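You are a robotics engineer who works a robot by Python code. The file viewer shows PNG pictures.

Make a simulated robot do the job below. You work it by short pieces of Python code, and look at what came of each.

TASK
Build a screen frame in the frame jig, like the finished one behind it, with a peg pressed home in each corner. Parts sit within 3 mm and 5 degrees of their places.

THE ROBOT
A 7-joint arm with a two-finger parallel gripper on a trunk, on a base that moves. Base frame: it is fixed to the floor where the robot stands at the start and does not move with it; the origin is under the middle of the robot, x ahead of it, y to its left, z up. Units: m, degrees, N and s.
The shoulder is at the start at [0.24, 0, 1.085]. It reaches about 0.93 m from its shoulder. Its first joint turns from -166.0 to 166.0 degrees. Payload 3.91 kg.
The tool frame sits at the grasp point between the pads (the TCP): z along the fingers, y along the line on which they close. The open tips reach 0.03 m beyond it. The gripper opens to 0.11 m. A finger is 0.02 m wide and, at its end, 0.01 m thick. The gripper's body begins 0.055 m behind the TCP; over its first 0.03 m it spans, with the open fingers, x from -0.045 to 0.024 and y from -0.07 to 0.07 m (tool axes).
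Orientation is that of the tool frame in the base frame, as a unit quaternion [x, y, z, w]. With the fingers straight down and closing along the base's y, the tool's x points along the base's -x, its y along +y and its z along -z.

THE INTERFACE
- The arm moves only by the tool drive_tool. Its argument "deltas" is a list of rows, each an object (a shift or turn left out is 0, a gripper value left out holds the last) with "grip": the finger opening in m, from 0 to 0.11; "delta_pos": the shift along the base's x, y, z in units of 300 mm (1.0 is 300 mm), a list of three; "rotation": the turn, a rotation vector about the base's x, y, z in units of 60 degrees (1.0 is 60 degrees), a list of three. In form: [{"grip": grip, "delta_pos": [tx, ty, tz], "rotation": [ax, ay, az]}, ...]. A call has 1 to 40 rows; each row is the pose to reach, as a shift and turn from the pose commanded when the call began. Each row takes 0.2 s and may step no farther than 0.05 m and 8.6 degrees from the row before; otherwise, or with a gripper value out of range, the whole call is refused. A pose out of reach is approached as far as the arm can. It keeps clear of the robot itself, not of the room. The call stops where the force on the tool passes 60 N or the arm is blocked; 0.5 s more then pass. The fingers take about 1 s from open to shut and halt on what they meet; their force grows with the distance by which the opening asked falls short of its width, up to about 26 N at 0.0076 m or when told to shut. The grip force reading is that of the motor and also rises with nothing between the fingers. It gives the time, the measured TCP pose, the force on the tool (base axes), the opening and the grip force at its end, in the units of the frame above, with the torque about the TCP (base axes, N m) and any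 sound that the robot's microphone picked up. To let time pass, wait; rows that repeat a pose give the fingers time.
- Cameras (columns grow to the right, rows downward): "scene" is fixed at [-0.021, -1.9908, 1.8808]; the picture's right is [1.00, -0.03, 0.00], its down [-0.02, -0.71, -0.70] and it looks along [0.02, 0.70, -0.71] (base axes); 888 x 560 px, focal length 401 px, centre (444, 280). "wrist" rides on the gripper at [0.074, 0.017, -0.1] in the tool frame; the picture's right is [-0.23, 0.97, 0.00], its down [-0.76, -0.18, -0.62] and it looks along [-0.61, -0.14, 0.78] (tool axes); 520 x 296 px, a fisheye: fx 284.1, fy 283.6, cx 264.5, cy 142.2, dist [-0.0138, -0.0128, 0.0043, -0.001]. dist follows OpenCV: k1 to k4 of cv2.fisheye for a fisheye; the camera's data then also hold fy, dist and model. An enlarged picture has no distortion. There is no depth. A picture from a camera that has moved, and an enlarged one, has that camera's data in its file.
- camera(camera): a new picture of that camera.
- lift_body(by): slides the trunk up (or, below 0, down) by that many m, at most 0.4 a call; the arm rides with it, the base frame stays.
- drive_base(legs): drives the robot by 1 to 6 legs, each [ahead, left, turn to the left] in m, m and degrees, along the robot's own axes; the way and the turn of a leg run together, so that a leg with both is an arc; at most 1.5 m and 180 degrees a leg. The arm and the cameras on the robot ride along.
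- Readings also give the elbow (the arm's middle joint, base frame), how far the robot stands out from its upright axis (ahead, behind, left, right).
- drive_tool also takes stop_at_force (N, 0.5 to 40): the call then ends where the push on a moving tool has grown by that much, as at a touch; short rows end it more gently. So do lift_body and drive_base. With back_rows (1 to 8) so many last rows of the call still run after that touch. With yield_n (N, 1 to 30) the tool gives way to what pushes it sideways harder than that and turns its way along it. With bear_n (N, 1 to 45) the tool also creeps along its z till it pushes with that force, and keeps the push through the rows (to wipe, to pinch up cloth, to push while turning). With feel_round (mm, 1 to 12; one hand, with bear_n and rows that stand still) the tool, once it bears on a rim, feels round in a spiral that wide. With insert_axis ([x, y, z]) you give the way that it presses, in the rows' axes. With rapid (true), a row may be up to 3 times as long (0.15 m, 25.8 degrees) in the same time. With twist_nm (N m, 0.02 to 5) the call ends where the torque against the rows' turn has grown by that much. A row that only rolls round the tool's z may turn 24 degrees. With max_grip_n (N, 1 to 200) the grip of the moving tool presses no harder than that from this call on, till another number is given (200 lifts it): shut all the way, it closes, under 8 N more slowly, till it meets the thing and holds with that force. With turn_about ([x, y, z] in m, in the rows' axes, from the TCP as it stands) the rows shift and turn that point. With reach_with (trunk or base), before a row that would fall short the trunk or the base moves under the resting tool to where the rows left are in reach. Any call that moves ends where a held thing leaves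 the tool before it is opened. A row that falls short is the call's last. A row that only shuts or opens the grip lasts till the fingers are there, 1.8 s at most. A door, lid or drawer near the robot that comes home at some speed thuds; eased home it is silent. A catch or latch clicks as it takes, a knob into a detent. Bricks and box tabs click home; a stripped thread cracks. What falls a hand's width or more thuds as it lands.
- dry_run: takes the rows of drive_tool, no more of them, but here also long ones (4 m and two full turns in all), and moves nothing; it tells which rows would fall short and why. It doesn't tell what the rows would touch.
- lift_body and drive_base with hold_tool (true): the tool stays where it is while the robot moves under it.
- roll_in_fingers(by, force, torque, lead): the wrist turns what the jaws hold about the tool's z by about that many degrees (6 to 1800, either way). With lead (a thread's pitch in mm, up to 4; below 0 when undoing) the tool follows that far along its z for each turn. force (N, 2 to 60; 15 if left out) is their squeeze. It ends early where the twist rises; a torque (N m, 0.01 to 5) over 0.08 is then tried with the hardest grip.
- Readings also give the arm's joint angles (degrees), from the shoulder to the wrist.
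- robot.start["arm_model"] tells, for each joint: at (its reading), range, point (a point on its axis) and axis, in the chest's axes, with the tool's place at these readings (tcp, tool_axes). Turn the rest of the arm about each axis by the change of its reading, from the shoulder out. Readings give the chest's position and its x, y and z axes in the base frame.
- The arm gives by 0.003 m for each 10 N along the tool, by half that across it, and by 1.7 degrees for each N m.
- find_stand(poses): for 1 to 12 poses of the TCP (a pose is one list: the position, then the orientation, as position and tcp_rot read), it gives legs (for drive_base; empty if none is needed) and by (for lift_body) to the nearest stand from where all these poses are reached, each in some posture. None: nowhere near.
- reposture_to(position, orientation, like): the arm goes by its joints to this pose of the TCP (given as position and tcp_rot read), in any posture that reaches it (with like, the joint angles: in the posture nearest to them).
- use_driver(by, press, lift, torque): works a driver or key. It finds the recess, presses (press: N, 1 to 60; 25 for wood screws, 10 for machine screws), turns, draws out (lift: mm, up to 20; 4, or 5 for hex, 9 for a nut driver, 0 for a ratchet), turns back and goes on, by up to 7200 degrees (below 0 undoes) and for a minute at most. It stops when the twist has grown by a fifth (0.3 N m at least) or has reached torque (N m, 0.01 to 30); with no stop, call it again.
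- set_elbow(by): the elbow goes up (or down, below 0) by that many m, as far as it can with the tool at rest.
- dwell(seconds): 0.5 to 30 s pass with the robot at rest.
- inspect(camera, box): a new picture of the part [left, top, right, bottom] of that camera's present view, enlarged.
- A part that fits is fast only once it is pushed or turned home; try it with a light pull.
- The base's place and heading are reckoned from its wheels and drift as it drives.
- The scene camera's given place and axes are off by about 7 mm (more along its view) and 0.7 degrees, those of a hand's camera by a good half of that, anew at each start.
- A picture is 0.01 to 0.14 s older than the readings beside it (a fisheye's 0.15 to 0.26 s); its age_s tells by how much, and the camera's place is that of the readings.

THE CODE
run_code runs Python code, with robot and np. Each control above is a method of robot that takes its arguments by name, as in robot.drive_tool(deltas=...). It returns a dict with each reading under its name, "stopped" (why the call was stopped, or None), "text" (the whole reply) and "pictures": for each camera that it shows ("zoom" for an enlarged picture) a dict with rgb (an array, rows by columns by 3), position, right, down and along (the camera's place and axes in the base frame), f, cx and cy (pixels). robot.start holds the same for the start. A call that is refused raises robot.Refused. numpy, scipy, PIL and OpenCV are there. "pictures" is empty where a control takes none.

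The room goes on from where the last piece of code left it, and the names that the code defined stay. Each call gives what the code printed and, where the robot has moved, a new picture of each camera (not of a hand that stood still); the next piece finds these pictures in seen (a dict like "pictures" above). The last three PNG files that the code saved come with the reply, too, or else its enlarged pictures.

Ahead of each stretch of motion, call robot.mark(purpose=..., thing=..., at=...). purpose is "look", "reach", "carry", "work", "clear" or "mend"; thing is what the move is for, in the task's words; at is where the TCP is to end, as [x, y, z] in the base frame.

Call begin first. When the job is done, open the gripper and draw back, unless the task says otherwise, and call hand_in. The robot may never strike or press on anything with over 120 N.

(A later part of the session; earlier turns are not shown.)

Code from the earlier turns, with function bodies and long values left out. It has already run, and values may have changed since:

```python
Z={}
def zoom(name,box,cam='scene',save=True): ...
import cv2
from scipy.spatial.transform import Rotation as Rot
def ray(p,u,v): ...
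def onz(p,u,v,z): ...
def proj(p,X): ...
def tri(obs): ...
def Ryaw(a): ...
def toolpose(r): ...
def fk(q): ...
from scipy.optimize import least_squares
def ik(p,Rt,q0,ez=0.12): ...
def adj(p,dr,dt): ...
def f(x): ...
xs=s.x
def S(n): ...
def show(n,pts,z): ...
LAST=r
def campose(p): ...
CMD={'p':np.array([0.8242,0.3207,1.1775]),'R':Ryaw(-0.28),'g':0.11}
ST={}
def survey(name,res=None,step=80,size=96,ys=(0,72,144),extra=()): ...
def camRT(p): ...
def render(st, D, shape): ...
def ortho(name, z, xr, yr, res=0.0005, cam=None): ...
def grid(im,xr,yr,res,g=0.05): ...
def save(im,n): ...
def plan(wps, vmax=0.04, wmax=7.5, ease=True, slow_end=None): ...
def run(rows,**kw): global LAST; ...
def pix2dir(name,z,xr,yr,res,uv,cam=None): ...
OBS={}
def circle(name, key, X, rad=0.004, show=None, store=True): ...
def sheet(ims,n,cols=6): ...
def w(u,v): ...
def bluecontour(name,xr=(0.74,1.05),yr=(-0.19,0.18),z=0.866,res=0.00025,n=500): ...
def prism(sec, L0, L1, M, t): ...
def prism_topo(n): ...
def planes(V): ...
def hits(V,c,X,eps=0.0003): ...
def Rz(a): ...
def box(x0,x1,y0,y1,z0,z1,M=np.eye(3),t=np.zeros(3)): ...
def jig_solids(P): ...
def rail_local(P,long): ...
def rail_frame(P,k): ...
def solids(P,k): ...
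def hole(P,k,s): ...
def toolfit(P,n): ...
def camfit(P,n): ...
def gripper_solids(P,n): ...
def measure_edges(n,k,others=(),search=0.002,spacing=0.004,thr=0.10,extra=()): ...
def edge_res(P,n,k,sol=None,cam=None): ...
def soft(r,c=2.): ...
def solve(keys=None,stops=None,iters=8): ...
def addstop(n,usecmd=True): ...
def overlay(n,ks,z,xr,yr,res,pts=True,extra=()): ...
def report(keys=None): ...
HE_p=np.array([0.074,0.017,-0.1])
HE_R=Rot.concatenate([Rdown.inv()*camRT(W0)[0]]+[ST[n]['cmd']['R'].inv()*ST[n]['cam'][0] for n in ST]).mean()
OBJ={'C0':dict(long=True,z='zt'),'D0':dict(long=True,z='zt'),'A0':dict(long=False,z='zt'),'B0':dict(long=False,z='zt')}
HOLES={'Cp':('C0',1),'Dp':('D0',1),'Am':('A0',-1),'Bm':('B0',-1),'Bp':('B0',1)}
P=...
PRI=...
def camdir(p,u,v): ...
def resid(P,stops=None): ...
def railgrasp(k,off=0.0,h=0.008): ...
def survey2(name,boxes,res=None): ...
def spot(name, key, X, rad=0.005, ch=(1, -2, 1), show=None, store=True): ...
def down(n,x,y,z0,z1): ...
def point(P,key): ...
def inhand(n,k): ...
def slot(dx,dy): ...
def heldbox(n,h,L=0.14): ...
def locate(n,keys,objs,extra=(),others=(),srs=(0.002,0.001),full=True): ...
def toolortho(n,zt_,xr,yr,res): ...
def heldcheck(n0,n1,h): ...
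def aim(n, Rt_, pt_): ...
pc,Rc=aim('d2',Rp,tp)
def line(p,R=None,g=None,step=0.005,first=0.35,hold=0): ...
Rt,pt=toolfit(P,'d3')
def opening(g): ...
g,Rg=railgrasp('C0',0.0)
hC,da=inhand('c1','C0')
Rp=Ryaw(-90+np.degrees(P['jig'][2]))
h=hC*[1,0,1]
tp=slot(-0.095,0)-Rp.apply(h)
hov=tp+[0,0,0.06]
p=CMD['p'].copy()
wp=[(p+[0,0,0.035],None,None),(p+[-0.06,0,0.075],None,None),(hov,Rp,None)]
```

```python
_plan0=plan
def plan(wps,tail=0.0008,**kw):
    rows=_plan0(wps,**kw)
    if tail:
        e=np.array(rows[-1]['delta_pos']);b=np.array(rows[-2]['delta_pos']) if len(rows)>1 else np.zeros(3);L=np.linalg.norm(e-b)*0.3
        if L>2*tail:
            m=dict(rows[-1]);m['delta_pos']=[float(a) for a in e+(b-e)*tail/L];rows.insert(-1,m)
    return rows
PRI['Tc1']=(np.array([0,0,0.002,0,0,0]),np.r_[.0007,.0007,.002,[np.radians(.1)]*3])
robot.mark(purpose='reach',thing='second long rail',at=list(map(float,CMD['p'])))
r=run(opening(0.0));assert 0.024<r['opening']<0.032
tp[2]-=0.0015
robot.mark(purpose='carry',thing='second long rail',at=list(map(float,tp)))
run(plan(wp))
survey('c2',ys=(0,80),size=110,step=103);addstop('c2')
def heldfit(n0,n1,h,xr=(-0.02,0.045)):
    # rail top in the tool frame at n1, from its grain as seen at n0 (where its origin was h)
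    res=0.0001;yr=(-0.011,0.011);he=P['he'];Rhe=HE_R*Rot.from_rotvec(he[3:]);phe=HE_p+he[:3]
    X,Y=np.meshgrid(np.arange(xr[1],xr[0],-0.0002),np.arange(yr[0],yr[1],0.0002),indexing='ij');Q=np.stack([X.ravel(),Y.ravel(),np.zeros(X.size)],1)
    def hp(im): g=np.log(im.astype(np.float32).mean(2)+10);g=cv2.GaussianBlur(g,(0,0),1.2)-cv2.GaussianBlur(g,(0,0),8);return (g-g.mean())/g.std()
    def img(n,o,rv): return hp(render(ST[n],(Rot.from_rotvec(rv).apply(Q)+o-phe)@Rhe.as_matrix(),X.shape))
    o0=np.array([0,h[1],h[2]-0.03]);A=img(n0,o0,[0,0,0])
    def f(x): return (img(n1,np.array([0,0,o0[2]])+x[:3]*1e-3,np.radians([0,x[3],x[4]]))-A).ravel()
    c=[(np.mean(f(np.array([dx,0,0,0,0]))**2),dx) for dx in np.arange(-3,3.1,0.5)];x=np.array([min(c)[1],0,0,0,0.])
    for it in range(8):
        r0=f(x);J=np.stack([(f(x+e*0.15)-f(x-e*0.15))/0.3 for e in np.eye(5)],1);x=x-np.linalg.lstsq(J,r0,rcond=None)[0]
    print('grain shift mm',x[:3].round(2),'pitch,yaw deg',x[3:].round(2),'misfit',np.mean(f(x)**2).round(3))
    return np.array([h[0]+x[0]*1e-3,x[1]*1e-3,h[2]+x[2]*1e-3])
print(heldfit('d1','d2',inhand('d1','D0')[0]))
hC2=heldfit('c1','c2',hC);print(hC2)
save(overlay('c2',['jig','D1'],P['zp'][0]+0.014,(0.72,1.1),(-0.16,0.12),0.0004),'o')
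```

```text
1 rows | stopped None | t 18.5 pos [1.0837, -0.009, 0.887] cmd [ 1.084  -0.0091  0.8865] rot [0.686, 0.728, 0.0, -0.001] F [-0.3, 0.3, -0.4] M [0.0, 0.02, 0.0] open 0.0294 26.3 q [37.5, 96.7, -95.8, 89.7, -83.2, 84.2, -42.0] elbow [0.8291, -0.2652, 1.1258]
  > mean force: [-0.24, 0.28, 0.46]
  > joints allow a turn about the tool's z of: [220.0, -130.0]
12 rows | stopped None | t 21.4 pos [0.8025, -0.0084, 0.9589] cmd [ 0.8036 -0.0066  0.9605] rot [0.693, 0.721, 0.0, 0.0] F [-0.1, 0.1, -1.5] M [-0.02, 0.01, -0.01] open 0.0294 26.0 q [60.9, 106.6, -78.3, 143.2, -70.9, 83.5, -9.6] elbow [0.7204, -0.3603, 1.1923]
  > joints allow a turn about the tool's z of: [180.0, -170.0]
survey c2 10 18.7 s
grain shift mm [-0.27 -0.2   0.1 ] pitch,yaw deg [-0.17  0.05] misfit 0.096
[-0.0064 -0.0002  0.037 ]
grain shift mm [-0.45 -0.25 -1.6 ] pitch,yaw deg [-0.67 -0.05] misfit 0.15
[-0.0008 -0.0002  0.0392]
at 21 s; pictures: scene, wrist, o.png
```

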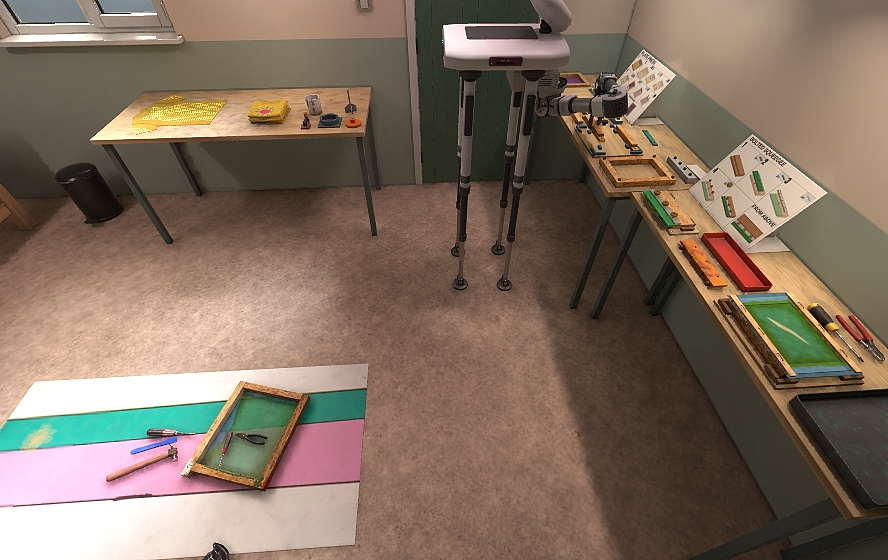

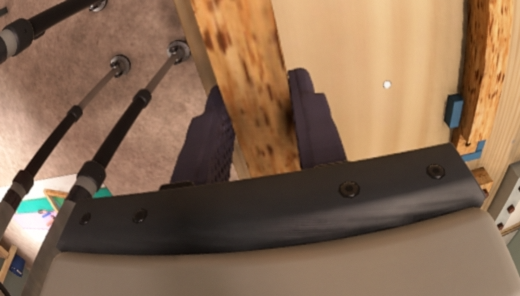

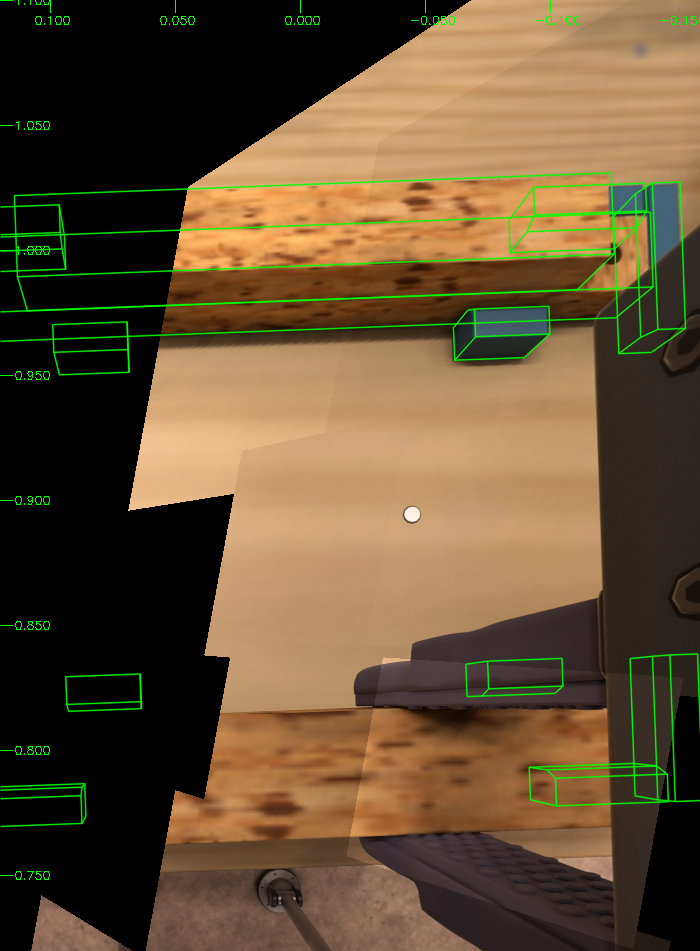

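```python
locate('c2',[('sc2',.0038)],['jig','D1'],extra=[heldbox('c2',hC2)])
report(['he','zp','jig','D1'])
Rp=Ryaw(-90+np.degrees(P['jig'][2]));tp=slot(-0.095,0)-Rp.apply(hC2)
pc,Rc=aim('c2',Rp,tp);print(tp,pc,np.degrees((Rc*Rp.inv()).as_rotvec()))
assert np.linalg.norm((pc-tp))<0.0025
pc[2]=tp[2]
robot.mark(purpose='carry',thing='second long rail',at=list(map(float,pc)))
r=run(line(pc-[0,0,0.0007],Rc,hold=2),stop_at_force=10)
zoom('z',[575,115,665,175])
```

```text
c2 edges [22, 62] cost 135.744602221104 [('jig', np.float64(0.06)), ('D1', np.float64(0.11))]
c2 tool-cmd [-1.02 -0.69  0.52] [-0.04 -0.06  0.1 ]
he [-4.8  0.  -1.2  1.8  4.3 -6.6] +- [0.3 0.3 0.5 0.8 1.2 1.3]
zp [860.] +- [0.6]
jig [898.6  -3.3  36.5] +- [0.3 0.4 1.6]
D1 [994.1   0.1  36.8] +- [0.4 0.5 1.9]
[ 0.8039 -0.0059  0.8992] [ 0.8049 -0.0053  0.8987] [ 0.0408  0.0576 -0.1015]
15 rows | stopped stopped in row 14: the force on the tool changed by as much as was asked; the commanded pose now lies on the row's line, as far along as the tool got | t 24.7 pos [0.8064, -0.0053, 0.9032] cmd [ 0.8049 -0.0053  0.8985] rot [0.694, 0.72, 0.002, -0.003] F [-0.4, -0.6, -0.3] M [-0.31, 0.02, -0.1] open 0.0294 25.7 q [58.7, 103.8, -89.3, 144.5, -81.3, 78.8, -7.4] elbow [0.7378, -0.355, 1.1715]
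  > joints allow a turn about the tool's z of: [180.0, -160.0]
  > stopped in row 14: the force on the tool changed by as much as was asked; the commanded pose now lies on the row's line, as far along as the tool got
z {'f': 3739.9, 'cx': -1198.7, 'cy': 1540.0}
at 25 s; pictures: scene, wrist, c.png, z.png
```

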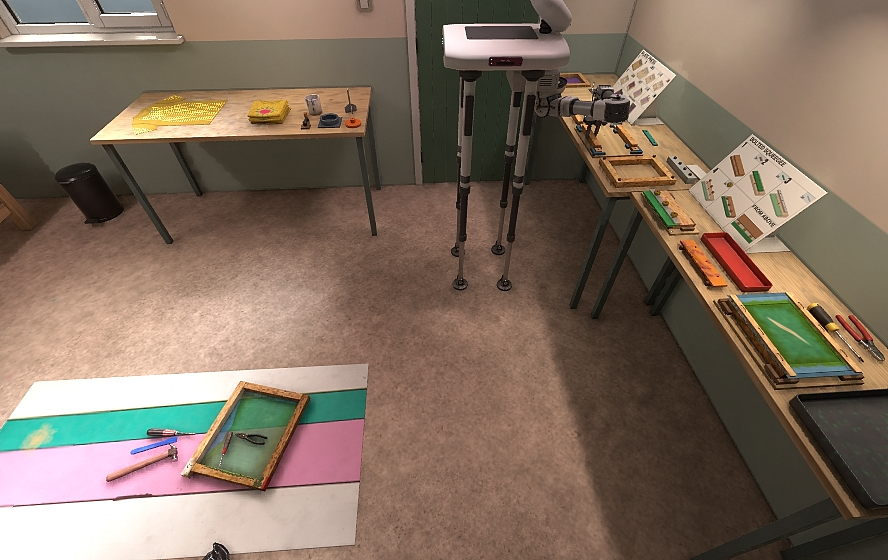

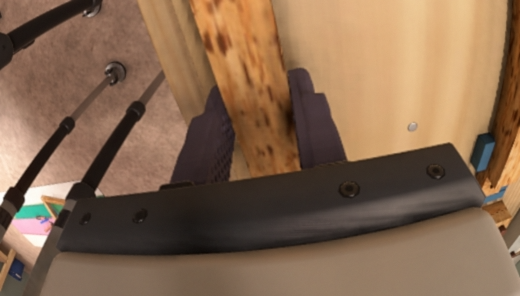

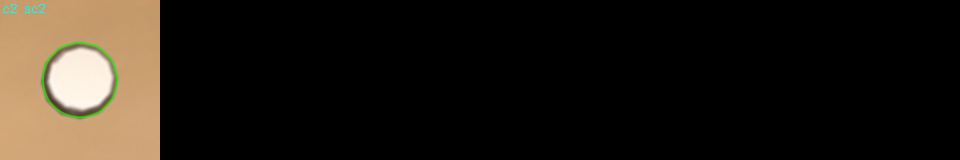

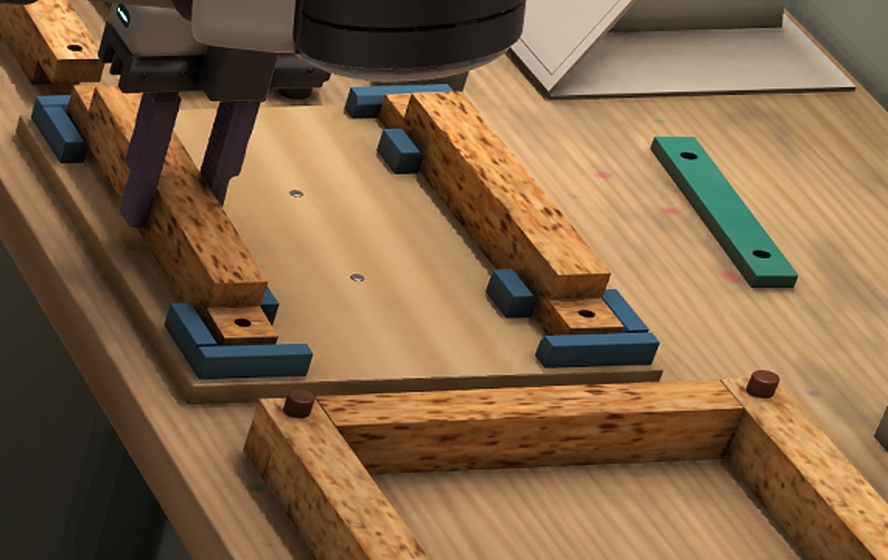

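```python
CMD['p'][2]=0.9035
survey('c3',ys=(0,80),size=110,step=103,extra=[(440,110,520,220)]);addstop('c3')
PRI['Tc3']=(np.zeros(6),np.r_[.001,.001,.002,[np.radians(.3)]*3])
locate('c3',[('sc2',.0038)],['jig','D1'],extra=[heldbox('c3',hC2)])
hC3=heldfit('c2','c3',hC2)
Rt,pt=toolfit(P,'c3');print('tool',pt,'rail origin',pt+Rt.apply(hC3),'slot',slot(-0.095,0),np.degrees((Rt*Rp.inv()).as_rotvec()))
zoom('z',[585,140,615,160]);zoom('z2',[572,118,602,138]);zoom('z3',[622,139,652,159])
```

```text
survey c3 11 18.6 s
c3 edges [0, 16] cost 136.7500933344844 [('D1', np.float64(0.25))]
c3 tool-cmd [-0.2   0.47  0.49] [0.34 0.03 0.08]
grain shift mm [-0.41 -0.23 -0.06] pitch,yaw deg [ 0.72 -0.12] misfit 0.051
tool [ 0.8047 -0.0048  0.904 ] rail origin [ 0.8045 -0.0057  0.8648] slot [ 0.8037 -0.0068  0.86  ] [ 0.3851  0.0856 -0.0248]
z {'f': 6411.3, 'cx': -2052.0, 'cy': 2360.0}
z2 {'f': 6411.3, 'cx': -1844.0, 'cy': 2712.0}
z3 {'f': 6411.3, 'cx': -2644.0, 'cy': 2376.0}
at 25 s; pictures: z.png, z2.png, z3.png
```

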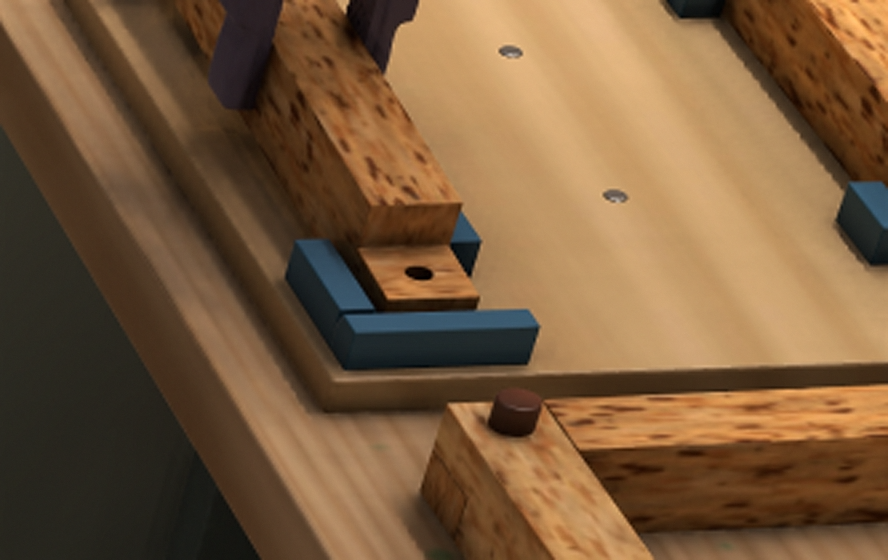

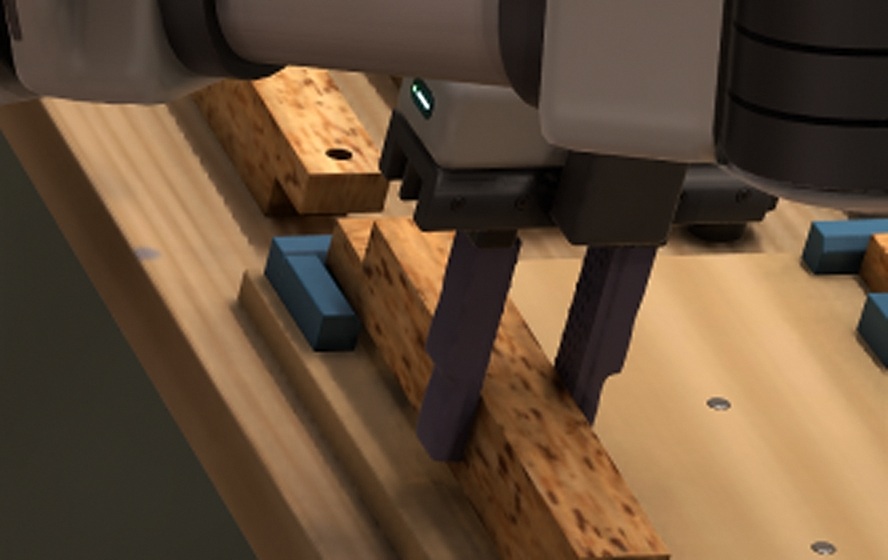

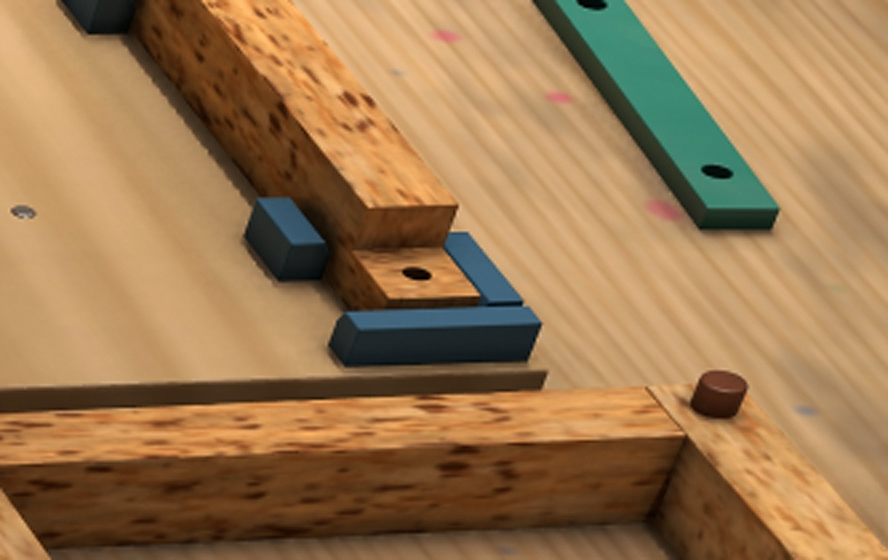

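```python
h_,w_,cw,ch,A_,B_=P['jd'][:6]
def jp(x,y,z): return slot(x,y)+[0,0,z]
SP=[('z',(511,51),point(P,'sc1')),('z',(615,196),point(P,'sc2')),('z3',(23,212),point(P,'sc2')),('z2',(719,403),point(P,'sc1')),('z2',(275,238),jp(-A_-w_,B_+w_,h_)),('z3',(541,324),jp(A_+w_,-B_-w_,h_)),('z3',(530,361),jp(A_+w_,-B_-w_,0)),('z',(528,364),jp(-A_+.045,-B_-w_,0)),('z',(539,326),jp(-A_+.045,-B_-w_,h_)),('z3',(416,274),hole(P,'D1',-1)),('z3',(716,172),point(P,'g2')),('z3',(445,36),point(P,'r1')),('z2',(339,154),hole(P,'A0',-1))]
def fs(x): return np.concatenate([(proj(adj(Z[n],x[:3],x[3:]),X)[0]-uv) for n,uv,X in SP]+[x[3:]/0.01])
s=least_squares(fs,xs[:6]);xs=s.x;print(np.degrees(xs[:3]),xs[3:],s.fun.round(1))
Mj=Rz(P['jig'][2]);oj=slot(0,0)
def onjy(n,uv,y):
    o,d=ray(S(n),*uv);o=Mj.T@(o-oj);d=Mj.T@d;return (o+d*(y-o[1])/d[1])*1000
print('C hole -y',onjy('z',(419,273),-0.125),'shoulder',onjy('z',(370,206),-.11),onjy('z',(461,203),-.11))
print('D shoulder',onjy('z3',(369,209),-.11),onjy('z3',(457,206),-.11))
print('C +y lap corner',onjy('z2',(339,220),.14),'shoulder',onjy('z2',(375,223),.11))
print(LAST['text'])
```

```text
[-2.2172 -0.0812 -2.4798] [-0.1239  0.0301  0.0809] [ -9.2  -4.3  -0.6  -1.5  -0.6  -1.5  -9.2  -4.3  -5.6  -1.4 -11.9  -6.2 -15.5  -7.5  17.2   6.6  18.2   8.7  -9.1  -3.7 -37.8 -19.7  75.3  39.8
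 -11.1  -4.9 -12.4   3.    8.1]
C hole -y [-102.5971 -125.       20.0433] shoulder [-118.1316 -110.       36.1882] [ -87.3418 -110.       35.4146]
D shoulder [  84.2849 -110.       28.7779] [ 114.6347 -110.       28.0476]
C +y lap corner [-107.362   140.       25.1893] shoulder [-108.6924  110.       39.0972]
t: 24.7
position: [0.8064, -0.0053, 0.9032]
tcp_rot: [0.694, 0.72, 0.002, -0.003]
wrist_force: [-0.4, -0.6, -0.3]
moment: [-0.31, 0.02, -0.1]
opening: 0.0294
grip_force: 25.7
joint angles: [58.7, 103.8, -89.3, 144.5, -81.3, 78.8, -7.4]
elbow: [0.7378, -0.355, 1.1715]
joints allow a turn about the tool's z of: [180.0, -160.0]
trunk travel left (down, up): [-0.6, 0.082]
robot x, y, heading: [0.2903, -0.0745, -0.2]
stands out: [0.574, 0.34, 0.34, 0.35]
chest position: [0.4278, -0.0747, 1.0853]
chest axes: [[1.0, -0.0049, 0.0], [0.0049, 1.0, 0.0], [0.0, 0.0, 1.0]]
stopped in row 14: the force on the tool changed by as much as was asked; the commanded pose now lies on the row's line, as far along as the tool got
at 25 s; pictures: none, as the robot has not moved
```

```python
SP[11]=('z3',(559,98),point(P,'r1'))
s=least_squares(fs,np.zeros(6));xs=s.x;print(np.degrees(xs[:3]),xs[3:],s.fun.round(1))
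print('C hole -y',onjy('z',(419,273),-0.125),'shoulder',onjy('z',(370,206),-.11),onjy('z',(461,203),-.11))
print('D shoulder',onjy('z3',(369,209),-.11),onjy('z3',(457,206),-.11))
print('C +y lap corner',onjy('z2',(339,220),.14),'shoulder',onjy('z2',(375,223),.11))
```

```text
[-0.4389 -0.067   0.3206] [-0.001   0.006  -0.0088] [ 0.1  1.1  0.6  0.1  0.6  0.1  0.1  1.1 -2.  -1.   0.6 -0.6 -3.  -0.  -0.2 -0.4  0.8 -0.   0.7  0.4  0.5  0.1  0.  -0.9  1.2 -0.  -0.1  0.6 -0.9]
C hole -y [ -94.9369 -125.       15.8982] shoulder [-109.9405 -110.       31.1375] [ -80.7418 -110.       31.2204]
D shoulder [  81.1125 -110.       29.4675] [ 109.5898 -110.       29.5808]
C +y lap corner [-108.741   140.       25.0585] shoulder [-108.7223  110.       37.8517]
at 25 s; pictures: none, as the robot has not moved
```

```python
Rch=Rot.from_euler('z',-0.28,degrees=True);pch=np.array([0.4277,-0.0747,1.0853])
def fkw(q):
    x,R,_=fk(q);return Rch*Rot.from_matrix(R),pch+Rch.apply(x)
for n in ST:
    R,p=fkw(ST[n]['q']);Rt,pt=toolfit(P,n);c=ST[n]['cmd']
    print(n,'fk-cmd',((p-c['p'])*1000).round(1),np.degrees((R*c['R'].inv()).as_rotvec()).round(2),' fit-cmd',((pt-c['p'])*1000).round(1),np.degrees((Rt*c['R'].inv()).as_rotvec()).round(2),' read-cmd',((ST[n]['pos']-c['p'])*1000).round(1))
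save(overlay('c3',['jig','D1'],P['zp'][0]+0.014,(0.72,1.05),(-0.16,0.08),0.0003),'o')
```

```text
s0 fk-cmd [ 0.   0.3 -0.1] [-0.04  0.01  0.03]  fit-cmd [-1.2  0.7  0.5] [-0.04  0.05  0.01]  read-cmd [ 0.3 -0.6 -1.4]
s1 fk-cmd [0.6 0.3 0.4] [ 0.08  0.05 -0.17]  fit-cmd [ 0.5 -0.1  0.5] [ 0.1   0.14 -0.13]  read-cmd [ 1.  -0.6  0.8]
d1 fk-cmd [-1.3 -1.4 -1.1] [ 0.05 -0.23 -0.18]  fit-cmd [-1.9 -1.4 -0.9] [ 0.12 -0.18 -0.13]  read-cmd [-1.5 -0.2 -2.7]
d2 fk-cmd [-0.4  0.3  0.2] [-0.1  -0.23  0.14]  fit-cmd [0.  0.5 0.3] [-0.11 -0.29  0.22]  read-cmd [-0.2  0.4 -0.2]
d3 fk-cmd [-0.2  0.3  1. ] [-0.14 -0.19 -0.06]  fit-cmd [-0.1  0.7  1.5] [-0.08 -0.16 -0.04]  read-cmd [-0.6 -0.3  1.5]
c1 fk-cmd [-0.   0.4  0.4] [ 0.08 -0.02 -0.21]  fit-cmd [-0.7  0.4  2.6] [ 0.02 -0.03 -0.13]  read-cmd [-0.2  0.1  0.3]
c2 fk-cmd [-1.  -0.5  0.5] [ 0.03 -0.1   0.14]  fit-cmd [-1.  -0.7  0.5] [-0.04 -0.06  0.1 ]  read-cmd [-1.1 -1.8 -1.6]
c3 fk-cmd [0.1 0.2 0.8] [ 0.36 -0.07  0.19]  fit-cmd [-0.2  0.5  0.5] [0.34 0.03 0.08]  read-cmd [ 1.5 -0.  -0.3]
at 25 s; pictures: o.png
```

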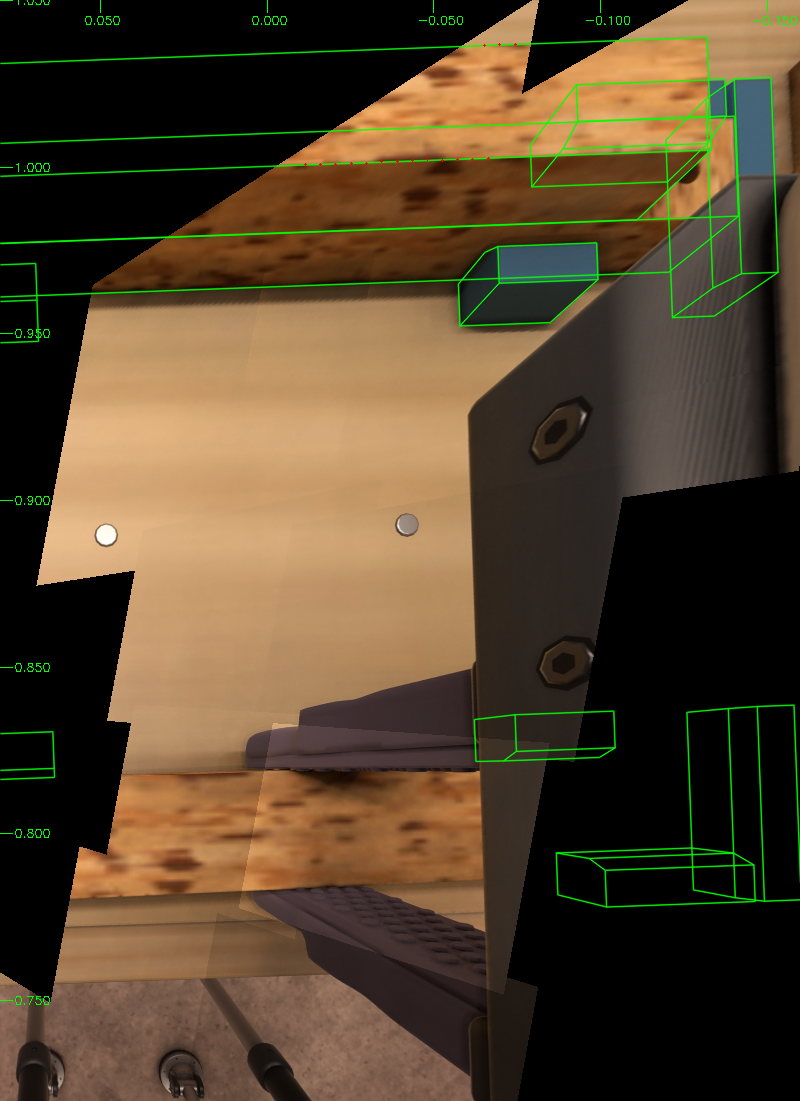

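```python
def rel(steps,g=None,rv=None):
    return [dict(grip=float(CMD['g'] if g is None else g),delta_pos=[float(a)/300 for a in s],rotation=[0.,0.,0.] if rv is None else [float(a)/60 for a in rv]) for s in steps]
def now():
    R,p=fkw(LAST['joint angles']);return R,p
robot.mark(purpose='mend',thing='second long rail',at=[0.8043,-0.0063,0.8985])
r=run(rel([(-.6,-1.0,0),(-.6,-1.0,-1.5),(-.6,-1.0,-3),(-.6,-1.0,-4.5),(-.6,-1.0,-5.5),(-.6,-1.0,-5.5),(-.6,-1.0,-5.5)]),stop_at_force=14)
R,p=now();print(p,np.degrees((R*Rp.inv()).as_rotvec()),'origin',p+R.apply(hC2),slot(-0.095,0))
zoom('z',[585,140,615,160]);zoom('z2',[572,118,602,138])
```

```text
7 rows | stopped None | t 26.2 pos [0.8048, -0.0067, 0.8994] cmd [ 0.8043 -0.0063  0.898 ] rot [0.693, 0.721, -0.001, 0.002] F [-0.3, 1.6, 1.2] M [-0.37, 0.02, 0.0] open 0.0294 25.7 q [58.4, 103.8, -90.2, 144.6, -82.1, 78.8, -7.1] elbow [0.7399, -0.3589, 1.1699]
  > mean force: [-0.06, 1.13, 1.25]
  > joints allow a turn about the tool's z of: [180.0, -160.0]
[ 0.8046 -0.0063  0.9001] [-0.1347 -0.0208  0.1214] origin [ 0.8044 -0.0072  0.8609] [ 0.8037 -0.0068  0.86  ]
z {'f': 6411.3, 'cx': -2052.0, 'cy': 2360.0}
z2 {'f': 6411.3, 'cx': -1844.0, 'cy': 2712.0}
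at 26 s; pictures: scene, wrist, z.png, z2.png
```

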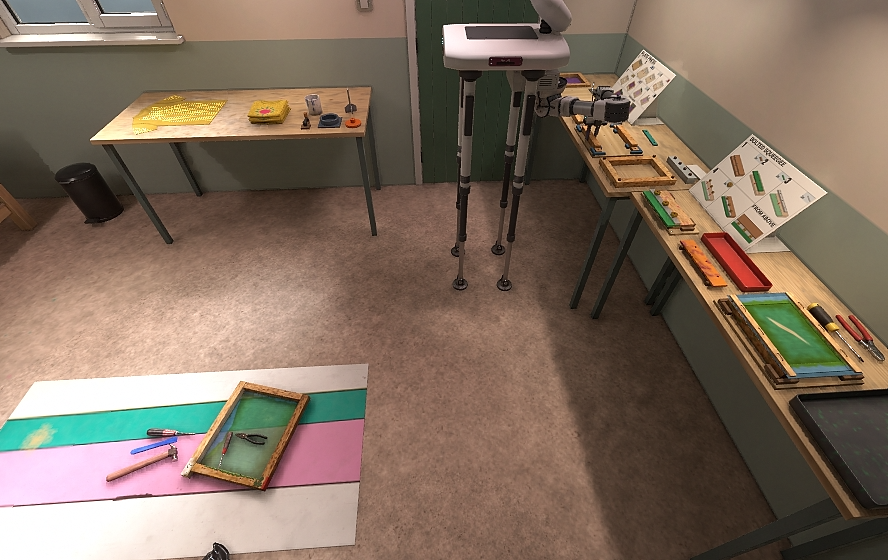

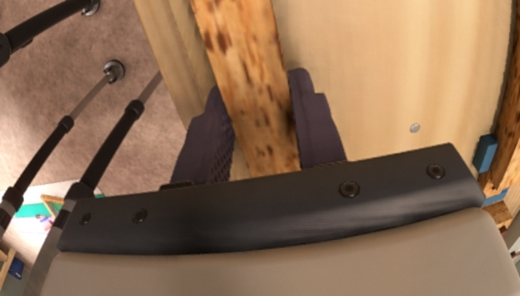

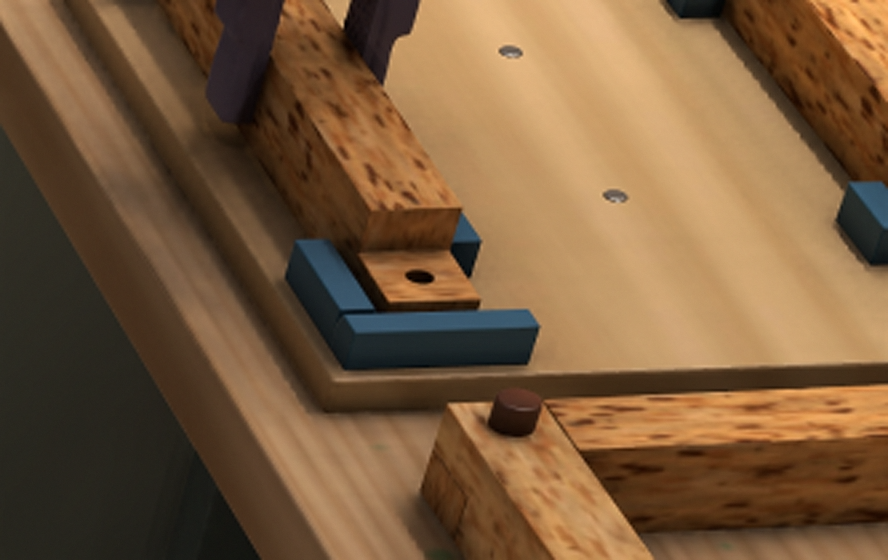

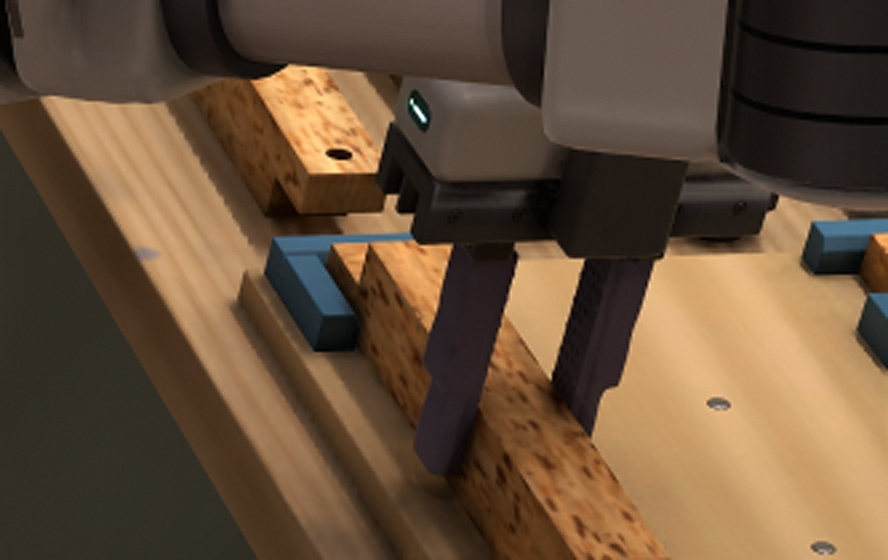

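```python
robot.mark(purpose='carry',thing='second long rail',at=list(map(float,CMD['p']+[-.0014,.0003,0])))
r=run(rel([(-1.4,0.3,-0.3)]),stop_at_force=10)
print(now()[1])
robot.mark(purpose='clear',thing='second long rail',at=list(map(float,CMD['p']+[0,0,0.04])))
run(opening(0.052))
p=CMD['p'].copy()
gB,RgB=railgrasp('B0');gA,RgA=railgrasp('A0');print(gA,gB)
look=np.array([0.875,0.165,1.06])
rows=plan([(p+[0,0,0.035],None,None),(p+[0.02,0.04,0.10],None,None),(look,None,None)])
print(robot.dry_run(deltas=rows)['text'])
robot.mark(purpose='reach',thing='short rail',at=list(map(float,look)))
run(rows)
def addstop(n,lag=0.0005):
    st=ST[n];st['R0'],st['p0']=fkw(st['q'])
    P['T'+n]=np.zeros(6);PRI['T'+n]=(np.zeros(6),np.r_[[0.0004]*2,max(lag,0.0004),[np.radians(0.06)]*3]);st['fit']=camfit(P,n)
for n in list(ST): addstop(n,0.003 if n=='c1' else 0.0005)
survey('e1',ys=(0,80),size=110,step=82);addstop('e1')
print(solve());report(['he','zp','zt','jig','jd','rd','D1','A0','B0'])
OBJ['C1']=dict(long=True,z='zp');P['C1']=np.r_[slot(-0.095,0)[:2],P['jig'][2]];PRI['C1']=(P['C1'].copy(),np.array([.002,.002,.01]));PRI['D1']=(P['D1'].copy(),np.array([.002,.002,.01]))
save(overlay('e1',['jig','D1','C1','A0','B0'],P['zp'][0]+0.015,(0.75,1.05),(-0.1,0.24),0.00028),'o')
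```

```text
1 rows | stopped None | t 26.7 pos [0.8027, -0.0068, 0.8998] cmd [ 0.8029 -0.006   0.8977] rot [0.693, 0.721, -0.001, 0.003] F [1.5, -2.0, 1.1] M [-0.34, -0.02, 0.06] open 0.0294 25.7 q [58.3, 103.8, -90.3, 144.7, -82.3, 78.8, -7.0] elbow [0.7412, -0.3597, 1.1712]
  > joints allow a turn about the tool's z of: [180.0, -160.0]
[ 0.8043 -0.0061  0.8995]
1 rows | stopped None | t 27.5 pos [0.8022, -0.0065, 0.8994] cmd [ 0.8029 -0.006   0.8977] rot [0.692, 0.722, 0.001, -0.001] F [0.7, 0.7, 0.8] M [-0.04, 0.02, 0.01] open 0.0523 0.0 q [58.6, 103.6, -90.3, 144.9, -82.4, 78.5, -7.2] elbow [0.7375, -0.3553, 1.1668]
  > mean force: [1.01, -0.43, 0.61]
  > joints allow a turn about the tool's z of: [180.0, -160.0]
[0.8029 0.2943 0.8863] [0.8813 0.3035 0.8863]
every row is in reach
10 rows | stopped None | t 29.8 pos [0.8762, 0.1648, 1.0616] cmd [0.875 0.165 1.06 ] rot [0.692, 0.722, 0.001, -0.001] F [-0.1, 0.1, -0.1] M [0.03, 0.05, 0.02] open 0.0523 0.1 q [26.2, 111.0, -75.4, 112.3, -65.1, 94.5, -2.8] elbow [0.8418, -0.1919, 1.2228]
  > joints allow a turn about the tool's z of: [180.0, -170.0]
survey e1 12 25.0 s
140.08631334522855
he [-4.9  0.2 -1.3  2.   3.9 -7. ] +- [0.3 0.2 0.5 0.6 0.8 0.9]
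zp [860.] +- [0.5]
zt [848.1] +- [0.5]
jig [899.1  -3.2  36.1] +- [0.2 0.3 1.1]
jd [ 12.8  13.9   2.8   3.9 110.6 140.5  45.1  45.   31.3  70.   99.9] +- [0.1 0.1 0.1 0.1 0.1 0.1 0.3 0.3 0.2 0.1 0.1]
rd [ 29.8  29.6 279.7 219.4  30.3] +- [0.  0.1 0.3 0.2 0.1]
D1 [994.5   0.1  36.6] +- [0.3 0.5 1.4]
A0 [803.5 294.4  17.8] +- [0.3 0.3 1.4]
B0 [881.9 303.5  64.6] +- [0.3 0.3 1.3]
at 30 s; pictures: scene, wrist, o.png
```

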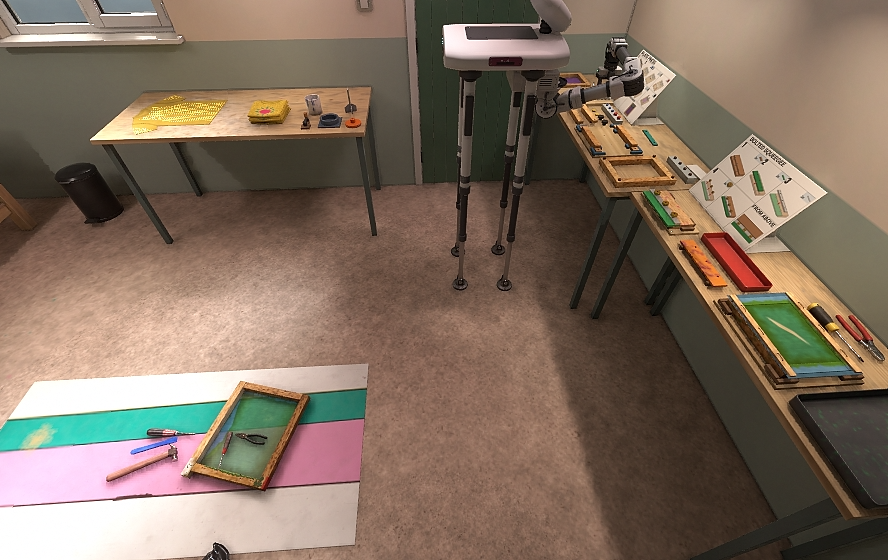

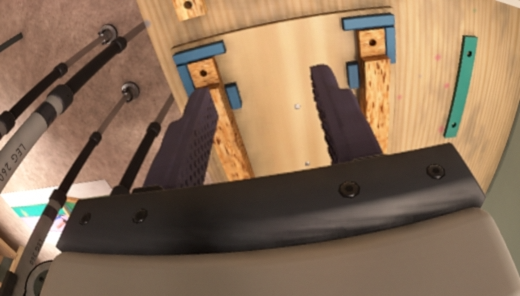

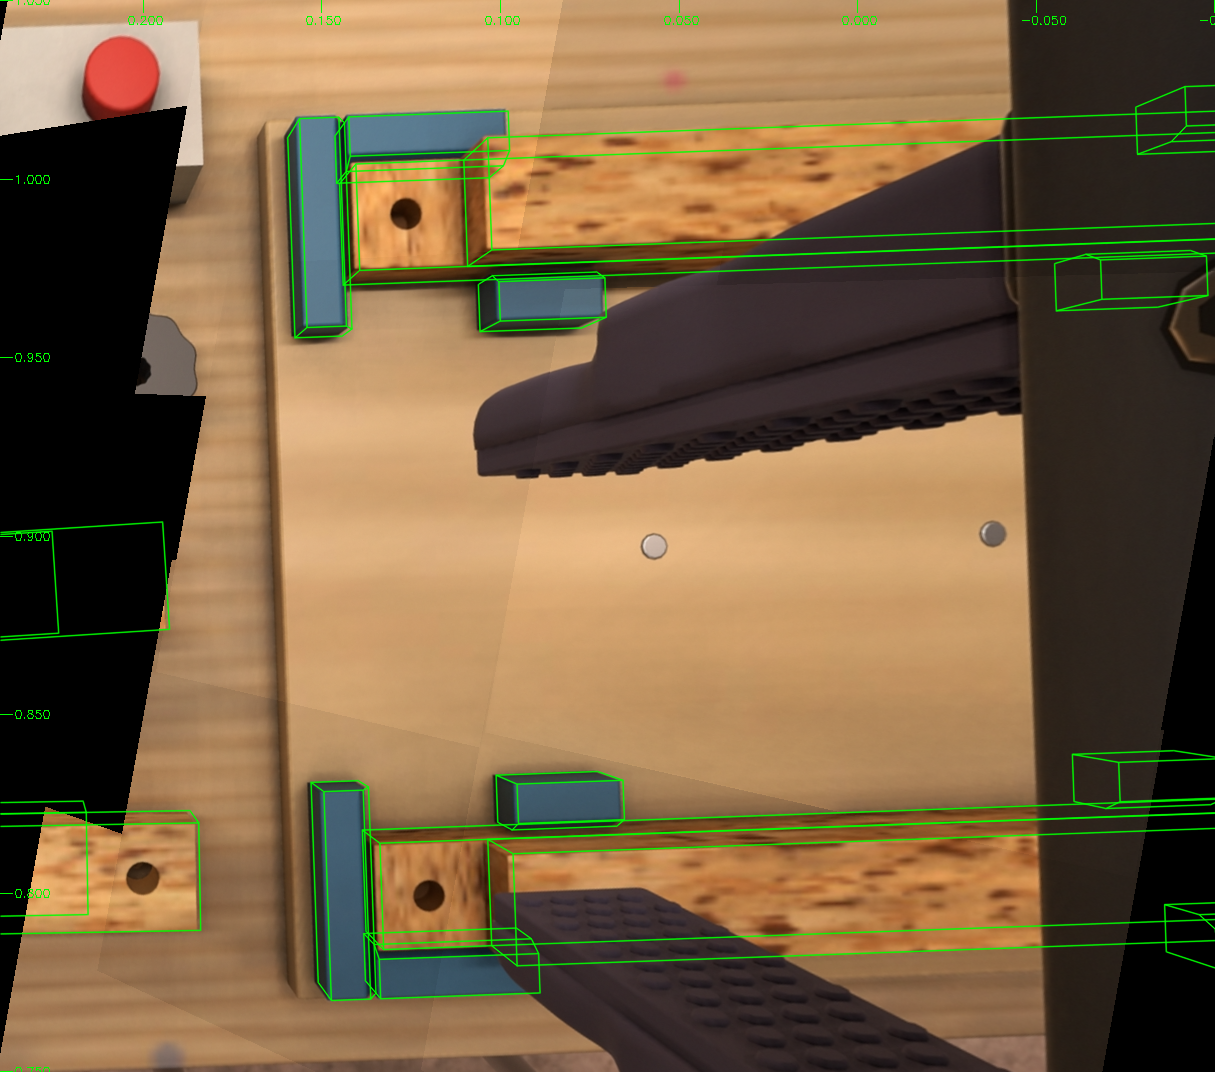

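```python
HOLES.update({'D1p':('D1',1),'C1p':('C1',1)})
locate('e1',[('sc1',.0038),('sc2',.0038),('r3',0),('r1',0),('g1',.005),('g2',.005),('Am',.0044),('D1p',.0043),('C1p',.0043)],['jig','D1','C1','A0'],srs=(0.0015,0.001))
report(['he','zp','zt','jig','jd','rd','hs','D1','C1','A0','B0'])
def injig(X): return Rz(P['jig'][2]).T@(X-slot(0,0))*1000
for k in('C1','D1'): print(k,injig(hole(P,k,1)),injig(hole(P,k,-1)))
for k in('D1p','C1p','Am'): print(k,circle('e1',k,point(P,k),.0044,store=False))
ims=[]
for k in('C1','D1'):
    X=hole(P,k,1);ims.append(ortho('e1',X[2],(X[0]-.035,X[0]+.035),(X[1]-.035,X[1]+.035),0.0001)[:699,:699])
save(np.hstack(ims),'o')
zoom('z',[575,115,665,175])
```

```text
e1 edges [206, 41, 26, 26] cost 165.67965239513478 [('jig', np.float64(0.14)), ('D1', np.float64(0.2)), ('C1', np.float64(0.25)), ('A0', np.float64(0.4))]
e1 tool-cmd [ 0.94 -0.76  1.47] [ 0.07 -0.06  0.34]
he [-4.9  0.4 -1.2  1.7  3.3 -6.9] +- [0.3 0.2 0.5 0.5 0.7 0.8]
zp [859.9] +- [0.5]
zt [848.1] +- [0.5]
jig [899.   -3.1  35.4] +- [0.2 0.3 1. ]
jd [ 12.8  13.9   2.8   3.9 110.7 140.6  45.1  45.1  31.4  70.   99.9] +- [0.1 0.1 0.1 0.1 0.1 0.1 0.2 0.3 0.2 0.1 0.1]
rd [ 29.8  29.5 279.8 219.5  30.3] +- [0.  0.1 0.2 0.2 0.1]
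hs [250. 190.] +- [0.2 0.1]
D1 [994.5   0.4  36.3] +- [0.2 0.3 1.2]
C1 [803.8  -5.9  37.3] +- [0.3 0.3 1.7]
A0 [803.6 294.6  17.1] +- [0.3 0.3 1.4]
B0 [881.9 303.7  64.5] +- [0.3 0.3 1.2]
C1 [-95.5236 125.6565  14.7711] [ -95.0549 -124.383    14.7711]
D1 [ 95.4592 125.2136  14.7711] [  95.6665 -124.8263   14.7711]
D1p (array([0.99  , 0.1254, 0.8747]), np.float64(0.004210414907072832))
C1p (array([0.7992, 0.119 , 0.8747]), np.float64(0.00422754506056547))
Am (array([0.805 , 0.1996, 0.8776]), np.float64(0.004456398629934607))
z {'f': 3739.9, 'cx': -1198.7, 'cy': 1540.0}
at 30 s; pictures: c.png, o.png, z.png
```

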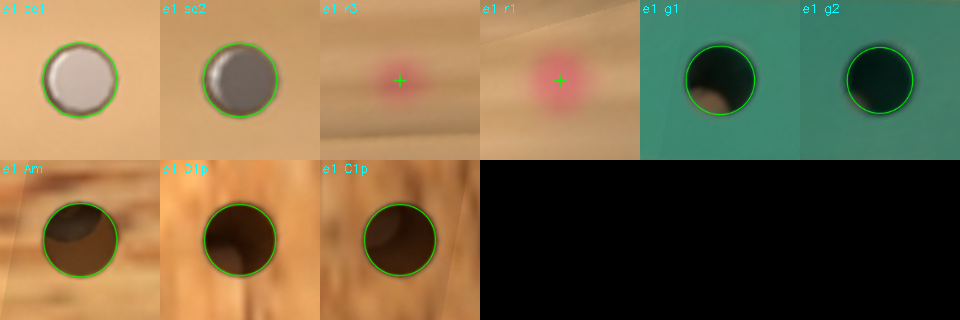

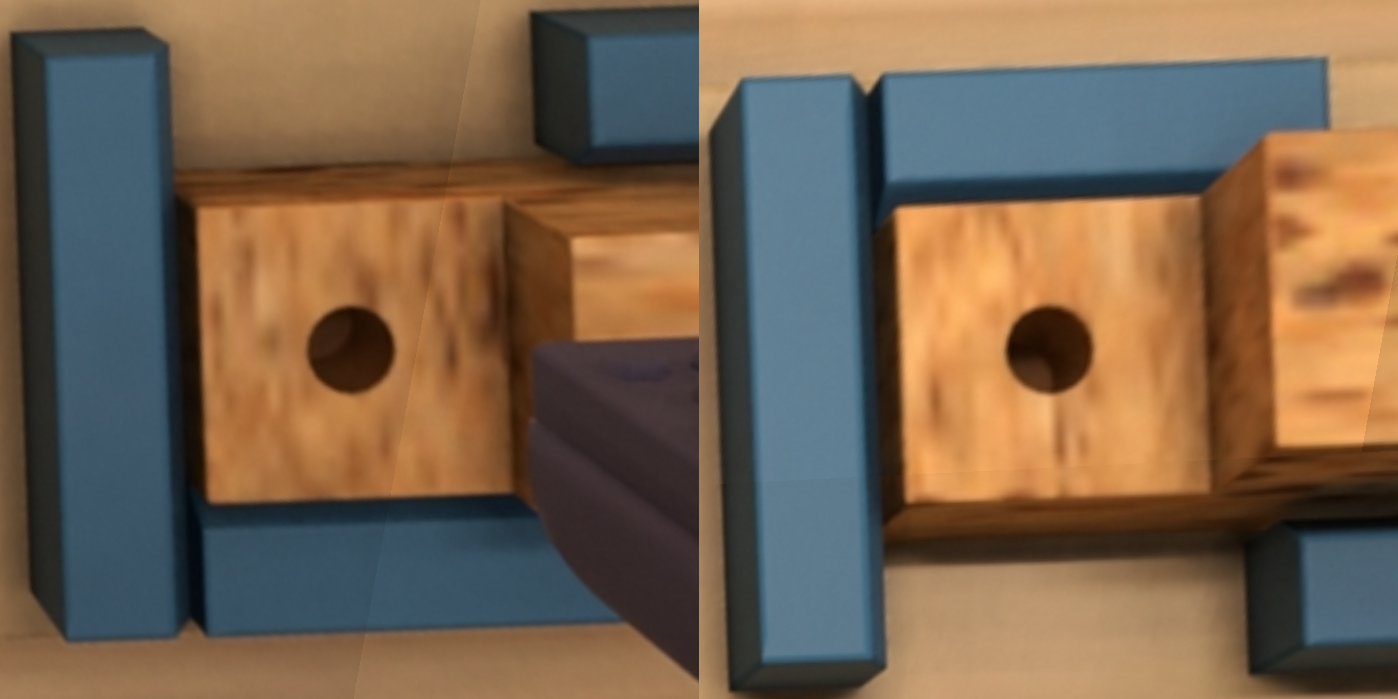

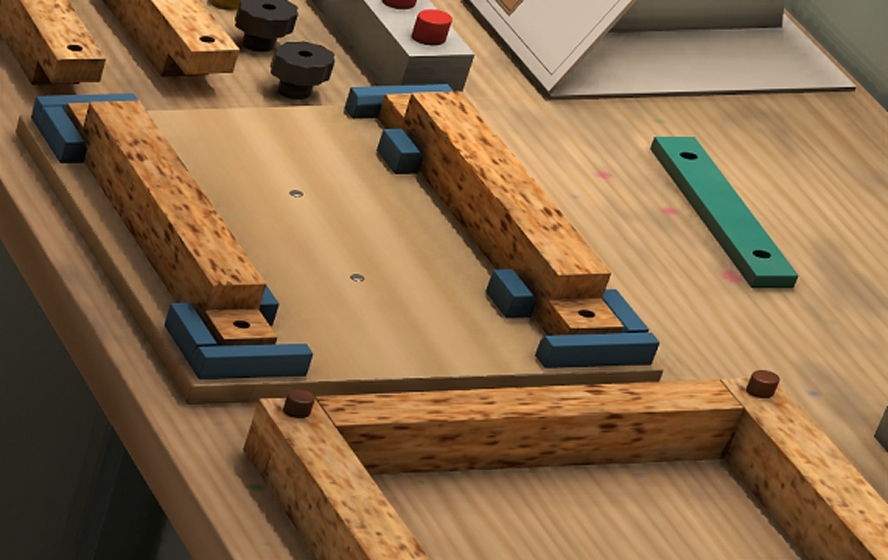

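```python
g,Rg=railgrasp('B0');print(g)
rows=plan([(g+[0,-0.02,0.09],Rg,None),(g+[0,0,0.035],Rg,None),(g,Rg,None)])
robot.mark(purpose='reach',thing='first short rail',at=list(map(float,g)))
run(rows)
survey('b1',ys=(0,80),size=110,step=103);addstop('b1',0.0015)
ZF={}
_point1=point
def point(P,key):
    if key in ZF: return np.r_[P['X'+key],ZF[key](P)]
    return _point1(P,key)
def hpf(im,s1=1.5,s2=12): g=np.log(im.astype(np.float32).mean(2)+10);return cv2.GaussianBlur(g,(0,0),s1)-cv2.GaussianBlur(g,(0,0),s2)
def track(key,ref,new,X,zf,half=(0.010,0.012),sr=0.003,minscore=0.75):
    res=0.00015;X=np.array(X,float);X[2]=zf(P);nx,ny=int(half[0]/res),int(half[1]/res);m=int(sr/res)
    def o(n,m): 
        xr=(X[0]-(nx+m+0.5)*res,X[0]+(nx+m)*res);yr=(X[1]-(ny+m+.5)*res,X[1]+(ny+m)*res);return ortho(n,X[2],xr,yr,res),xr,yr
    a,_,_=o(ref,0);b,xr,yr=o(new,m)
    if (a.sum(2)==0).any() or (b[m:-m,m:-m].sum(2)==0).any(): print(key,'not in view');return
    M=cv2.matchTemplate(hpf(b,2.5),hpf(a,2.5),cv2.TM_CCOEFF_NORMED);v,u=np.unravel_index(M.argmax(),M.shape)
    if M.max()<minscore or not(0<v<M.shape[0]-1 and 0<u<M.shape[1]-1): print(key,'no match',M.max());return
    sub=lambda a,b,c:0.5*(a-c)/(a-2*b+c)
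    vv=v+sub(*M[v-1:v+2,u]);uu=u+sub(*M[v,u-1:u+2])
    R,c=ST[ref]['fit'];d=R.inv().apply(X-c);OBS.setdefault(key,{})[ref]=d/np.linalg.norm(d)
    OBS[key][new]=pix2dir(new,X[2],xr,yr,res,(uu+ny,vv+nx))[0];P['X'+key]=X[:2].copy();ZF[key]=zf
    print(key,'shift mm',round(-(vv-m)*res*1000,2),round(-(uu-m)*res*1000,2),'score',round(float(M.max()),2))
ztop=lambda P:P['zt'][0]+P['rd'][1]
M,t=rail_frame(P,'B0')
for i,s in enumerate((-0.012,0.012,0.036)): track('Bg%d'%i,'s0','b1',M@[0,s,0]+t,ztop)
save(overlay('b1',['A0','B0'],ztop(P),(0.75,1.05),(0.22,0.39),0.00025),'o')
```

```text
[0.8819 0.3037 0.8861]
9 rows | stopped None | t 32.1 pos [0.8815, 0.3049, 0.8856] cmd [0.8819 0.3037 0.8861] rot [0.682, 0.732, 0.003, -0.004] F [-0.2, -0.5, 0.8] M [-0.01, 0.02, -0.03] open 0.0523 0.0 q [2.2, 99.7, -97.4, 99.9, -81.5, 80.7, 2.0] elbow [0.883, -0.055, 1.1397]
  > joints allow a turn about the tool's z of: [180.0, -170.0]
survey b1 10 20.0 s
Bg0 shift mm -0.96 -0.49 score 0.91
Bg1 shift mm -1.04 -0.36 score 0.96
Bg2 shift mm -1.1 -0.38 score 0.97
at 32 s; pictures: scene, wrist, o.png
```

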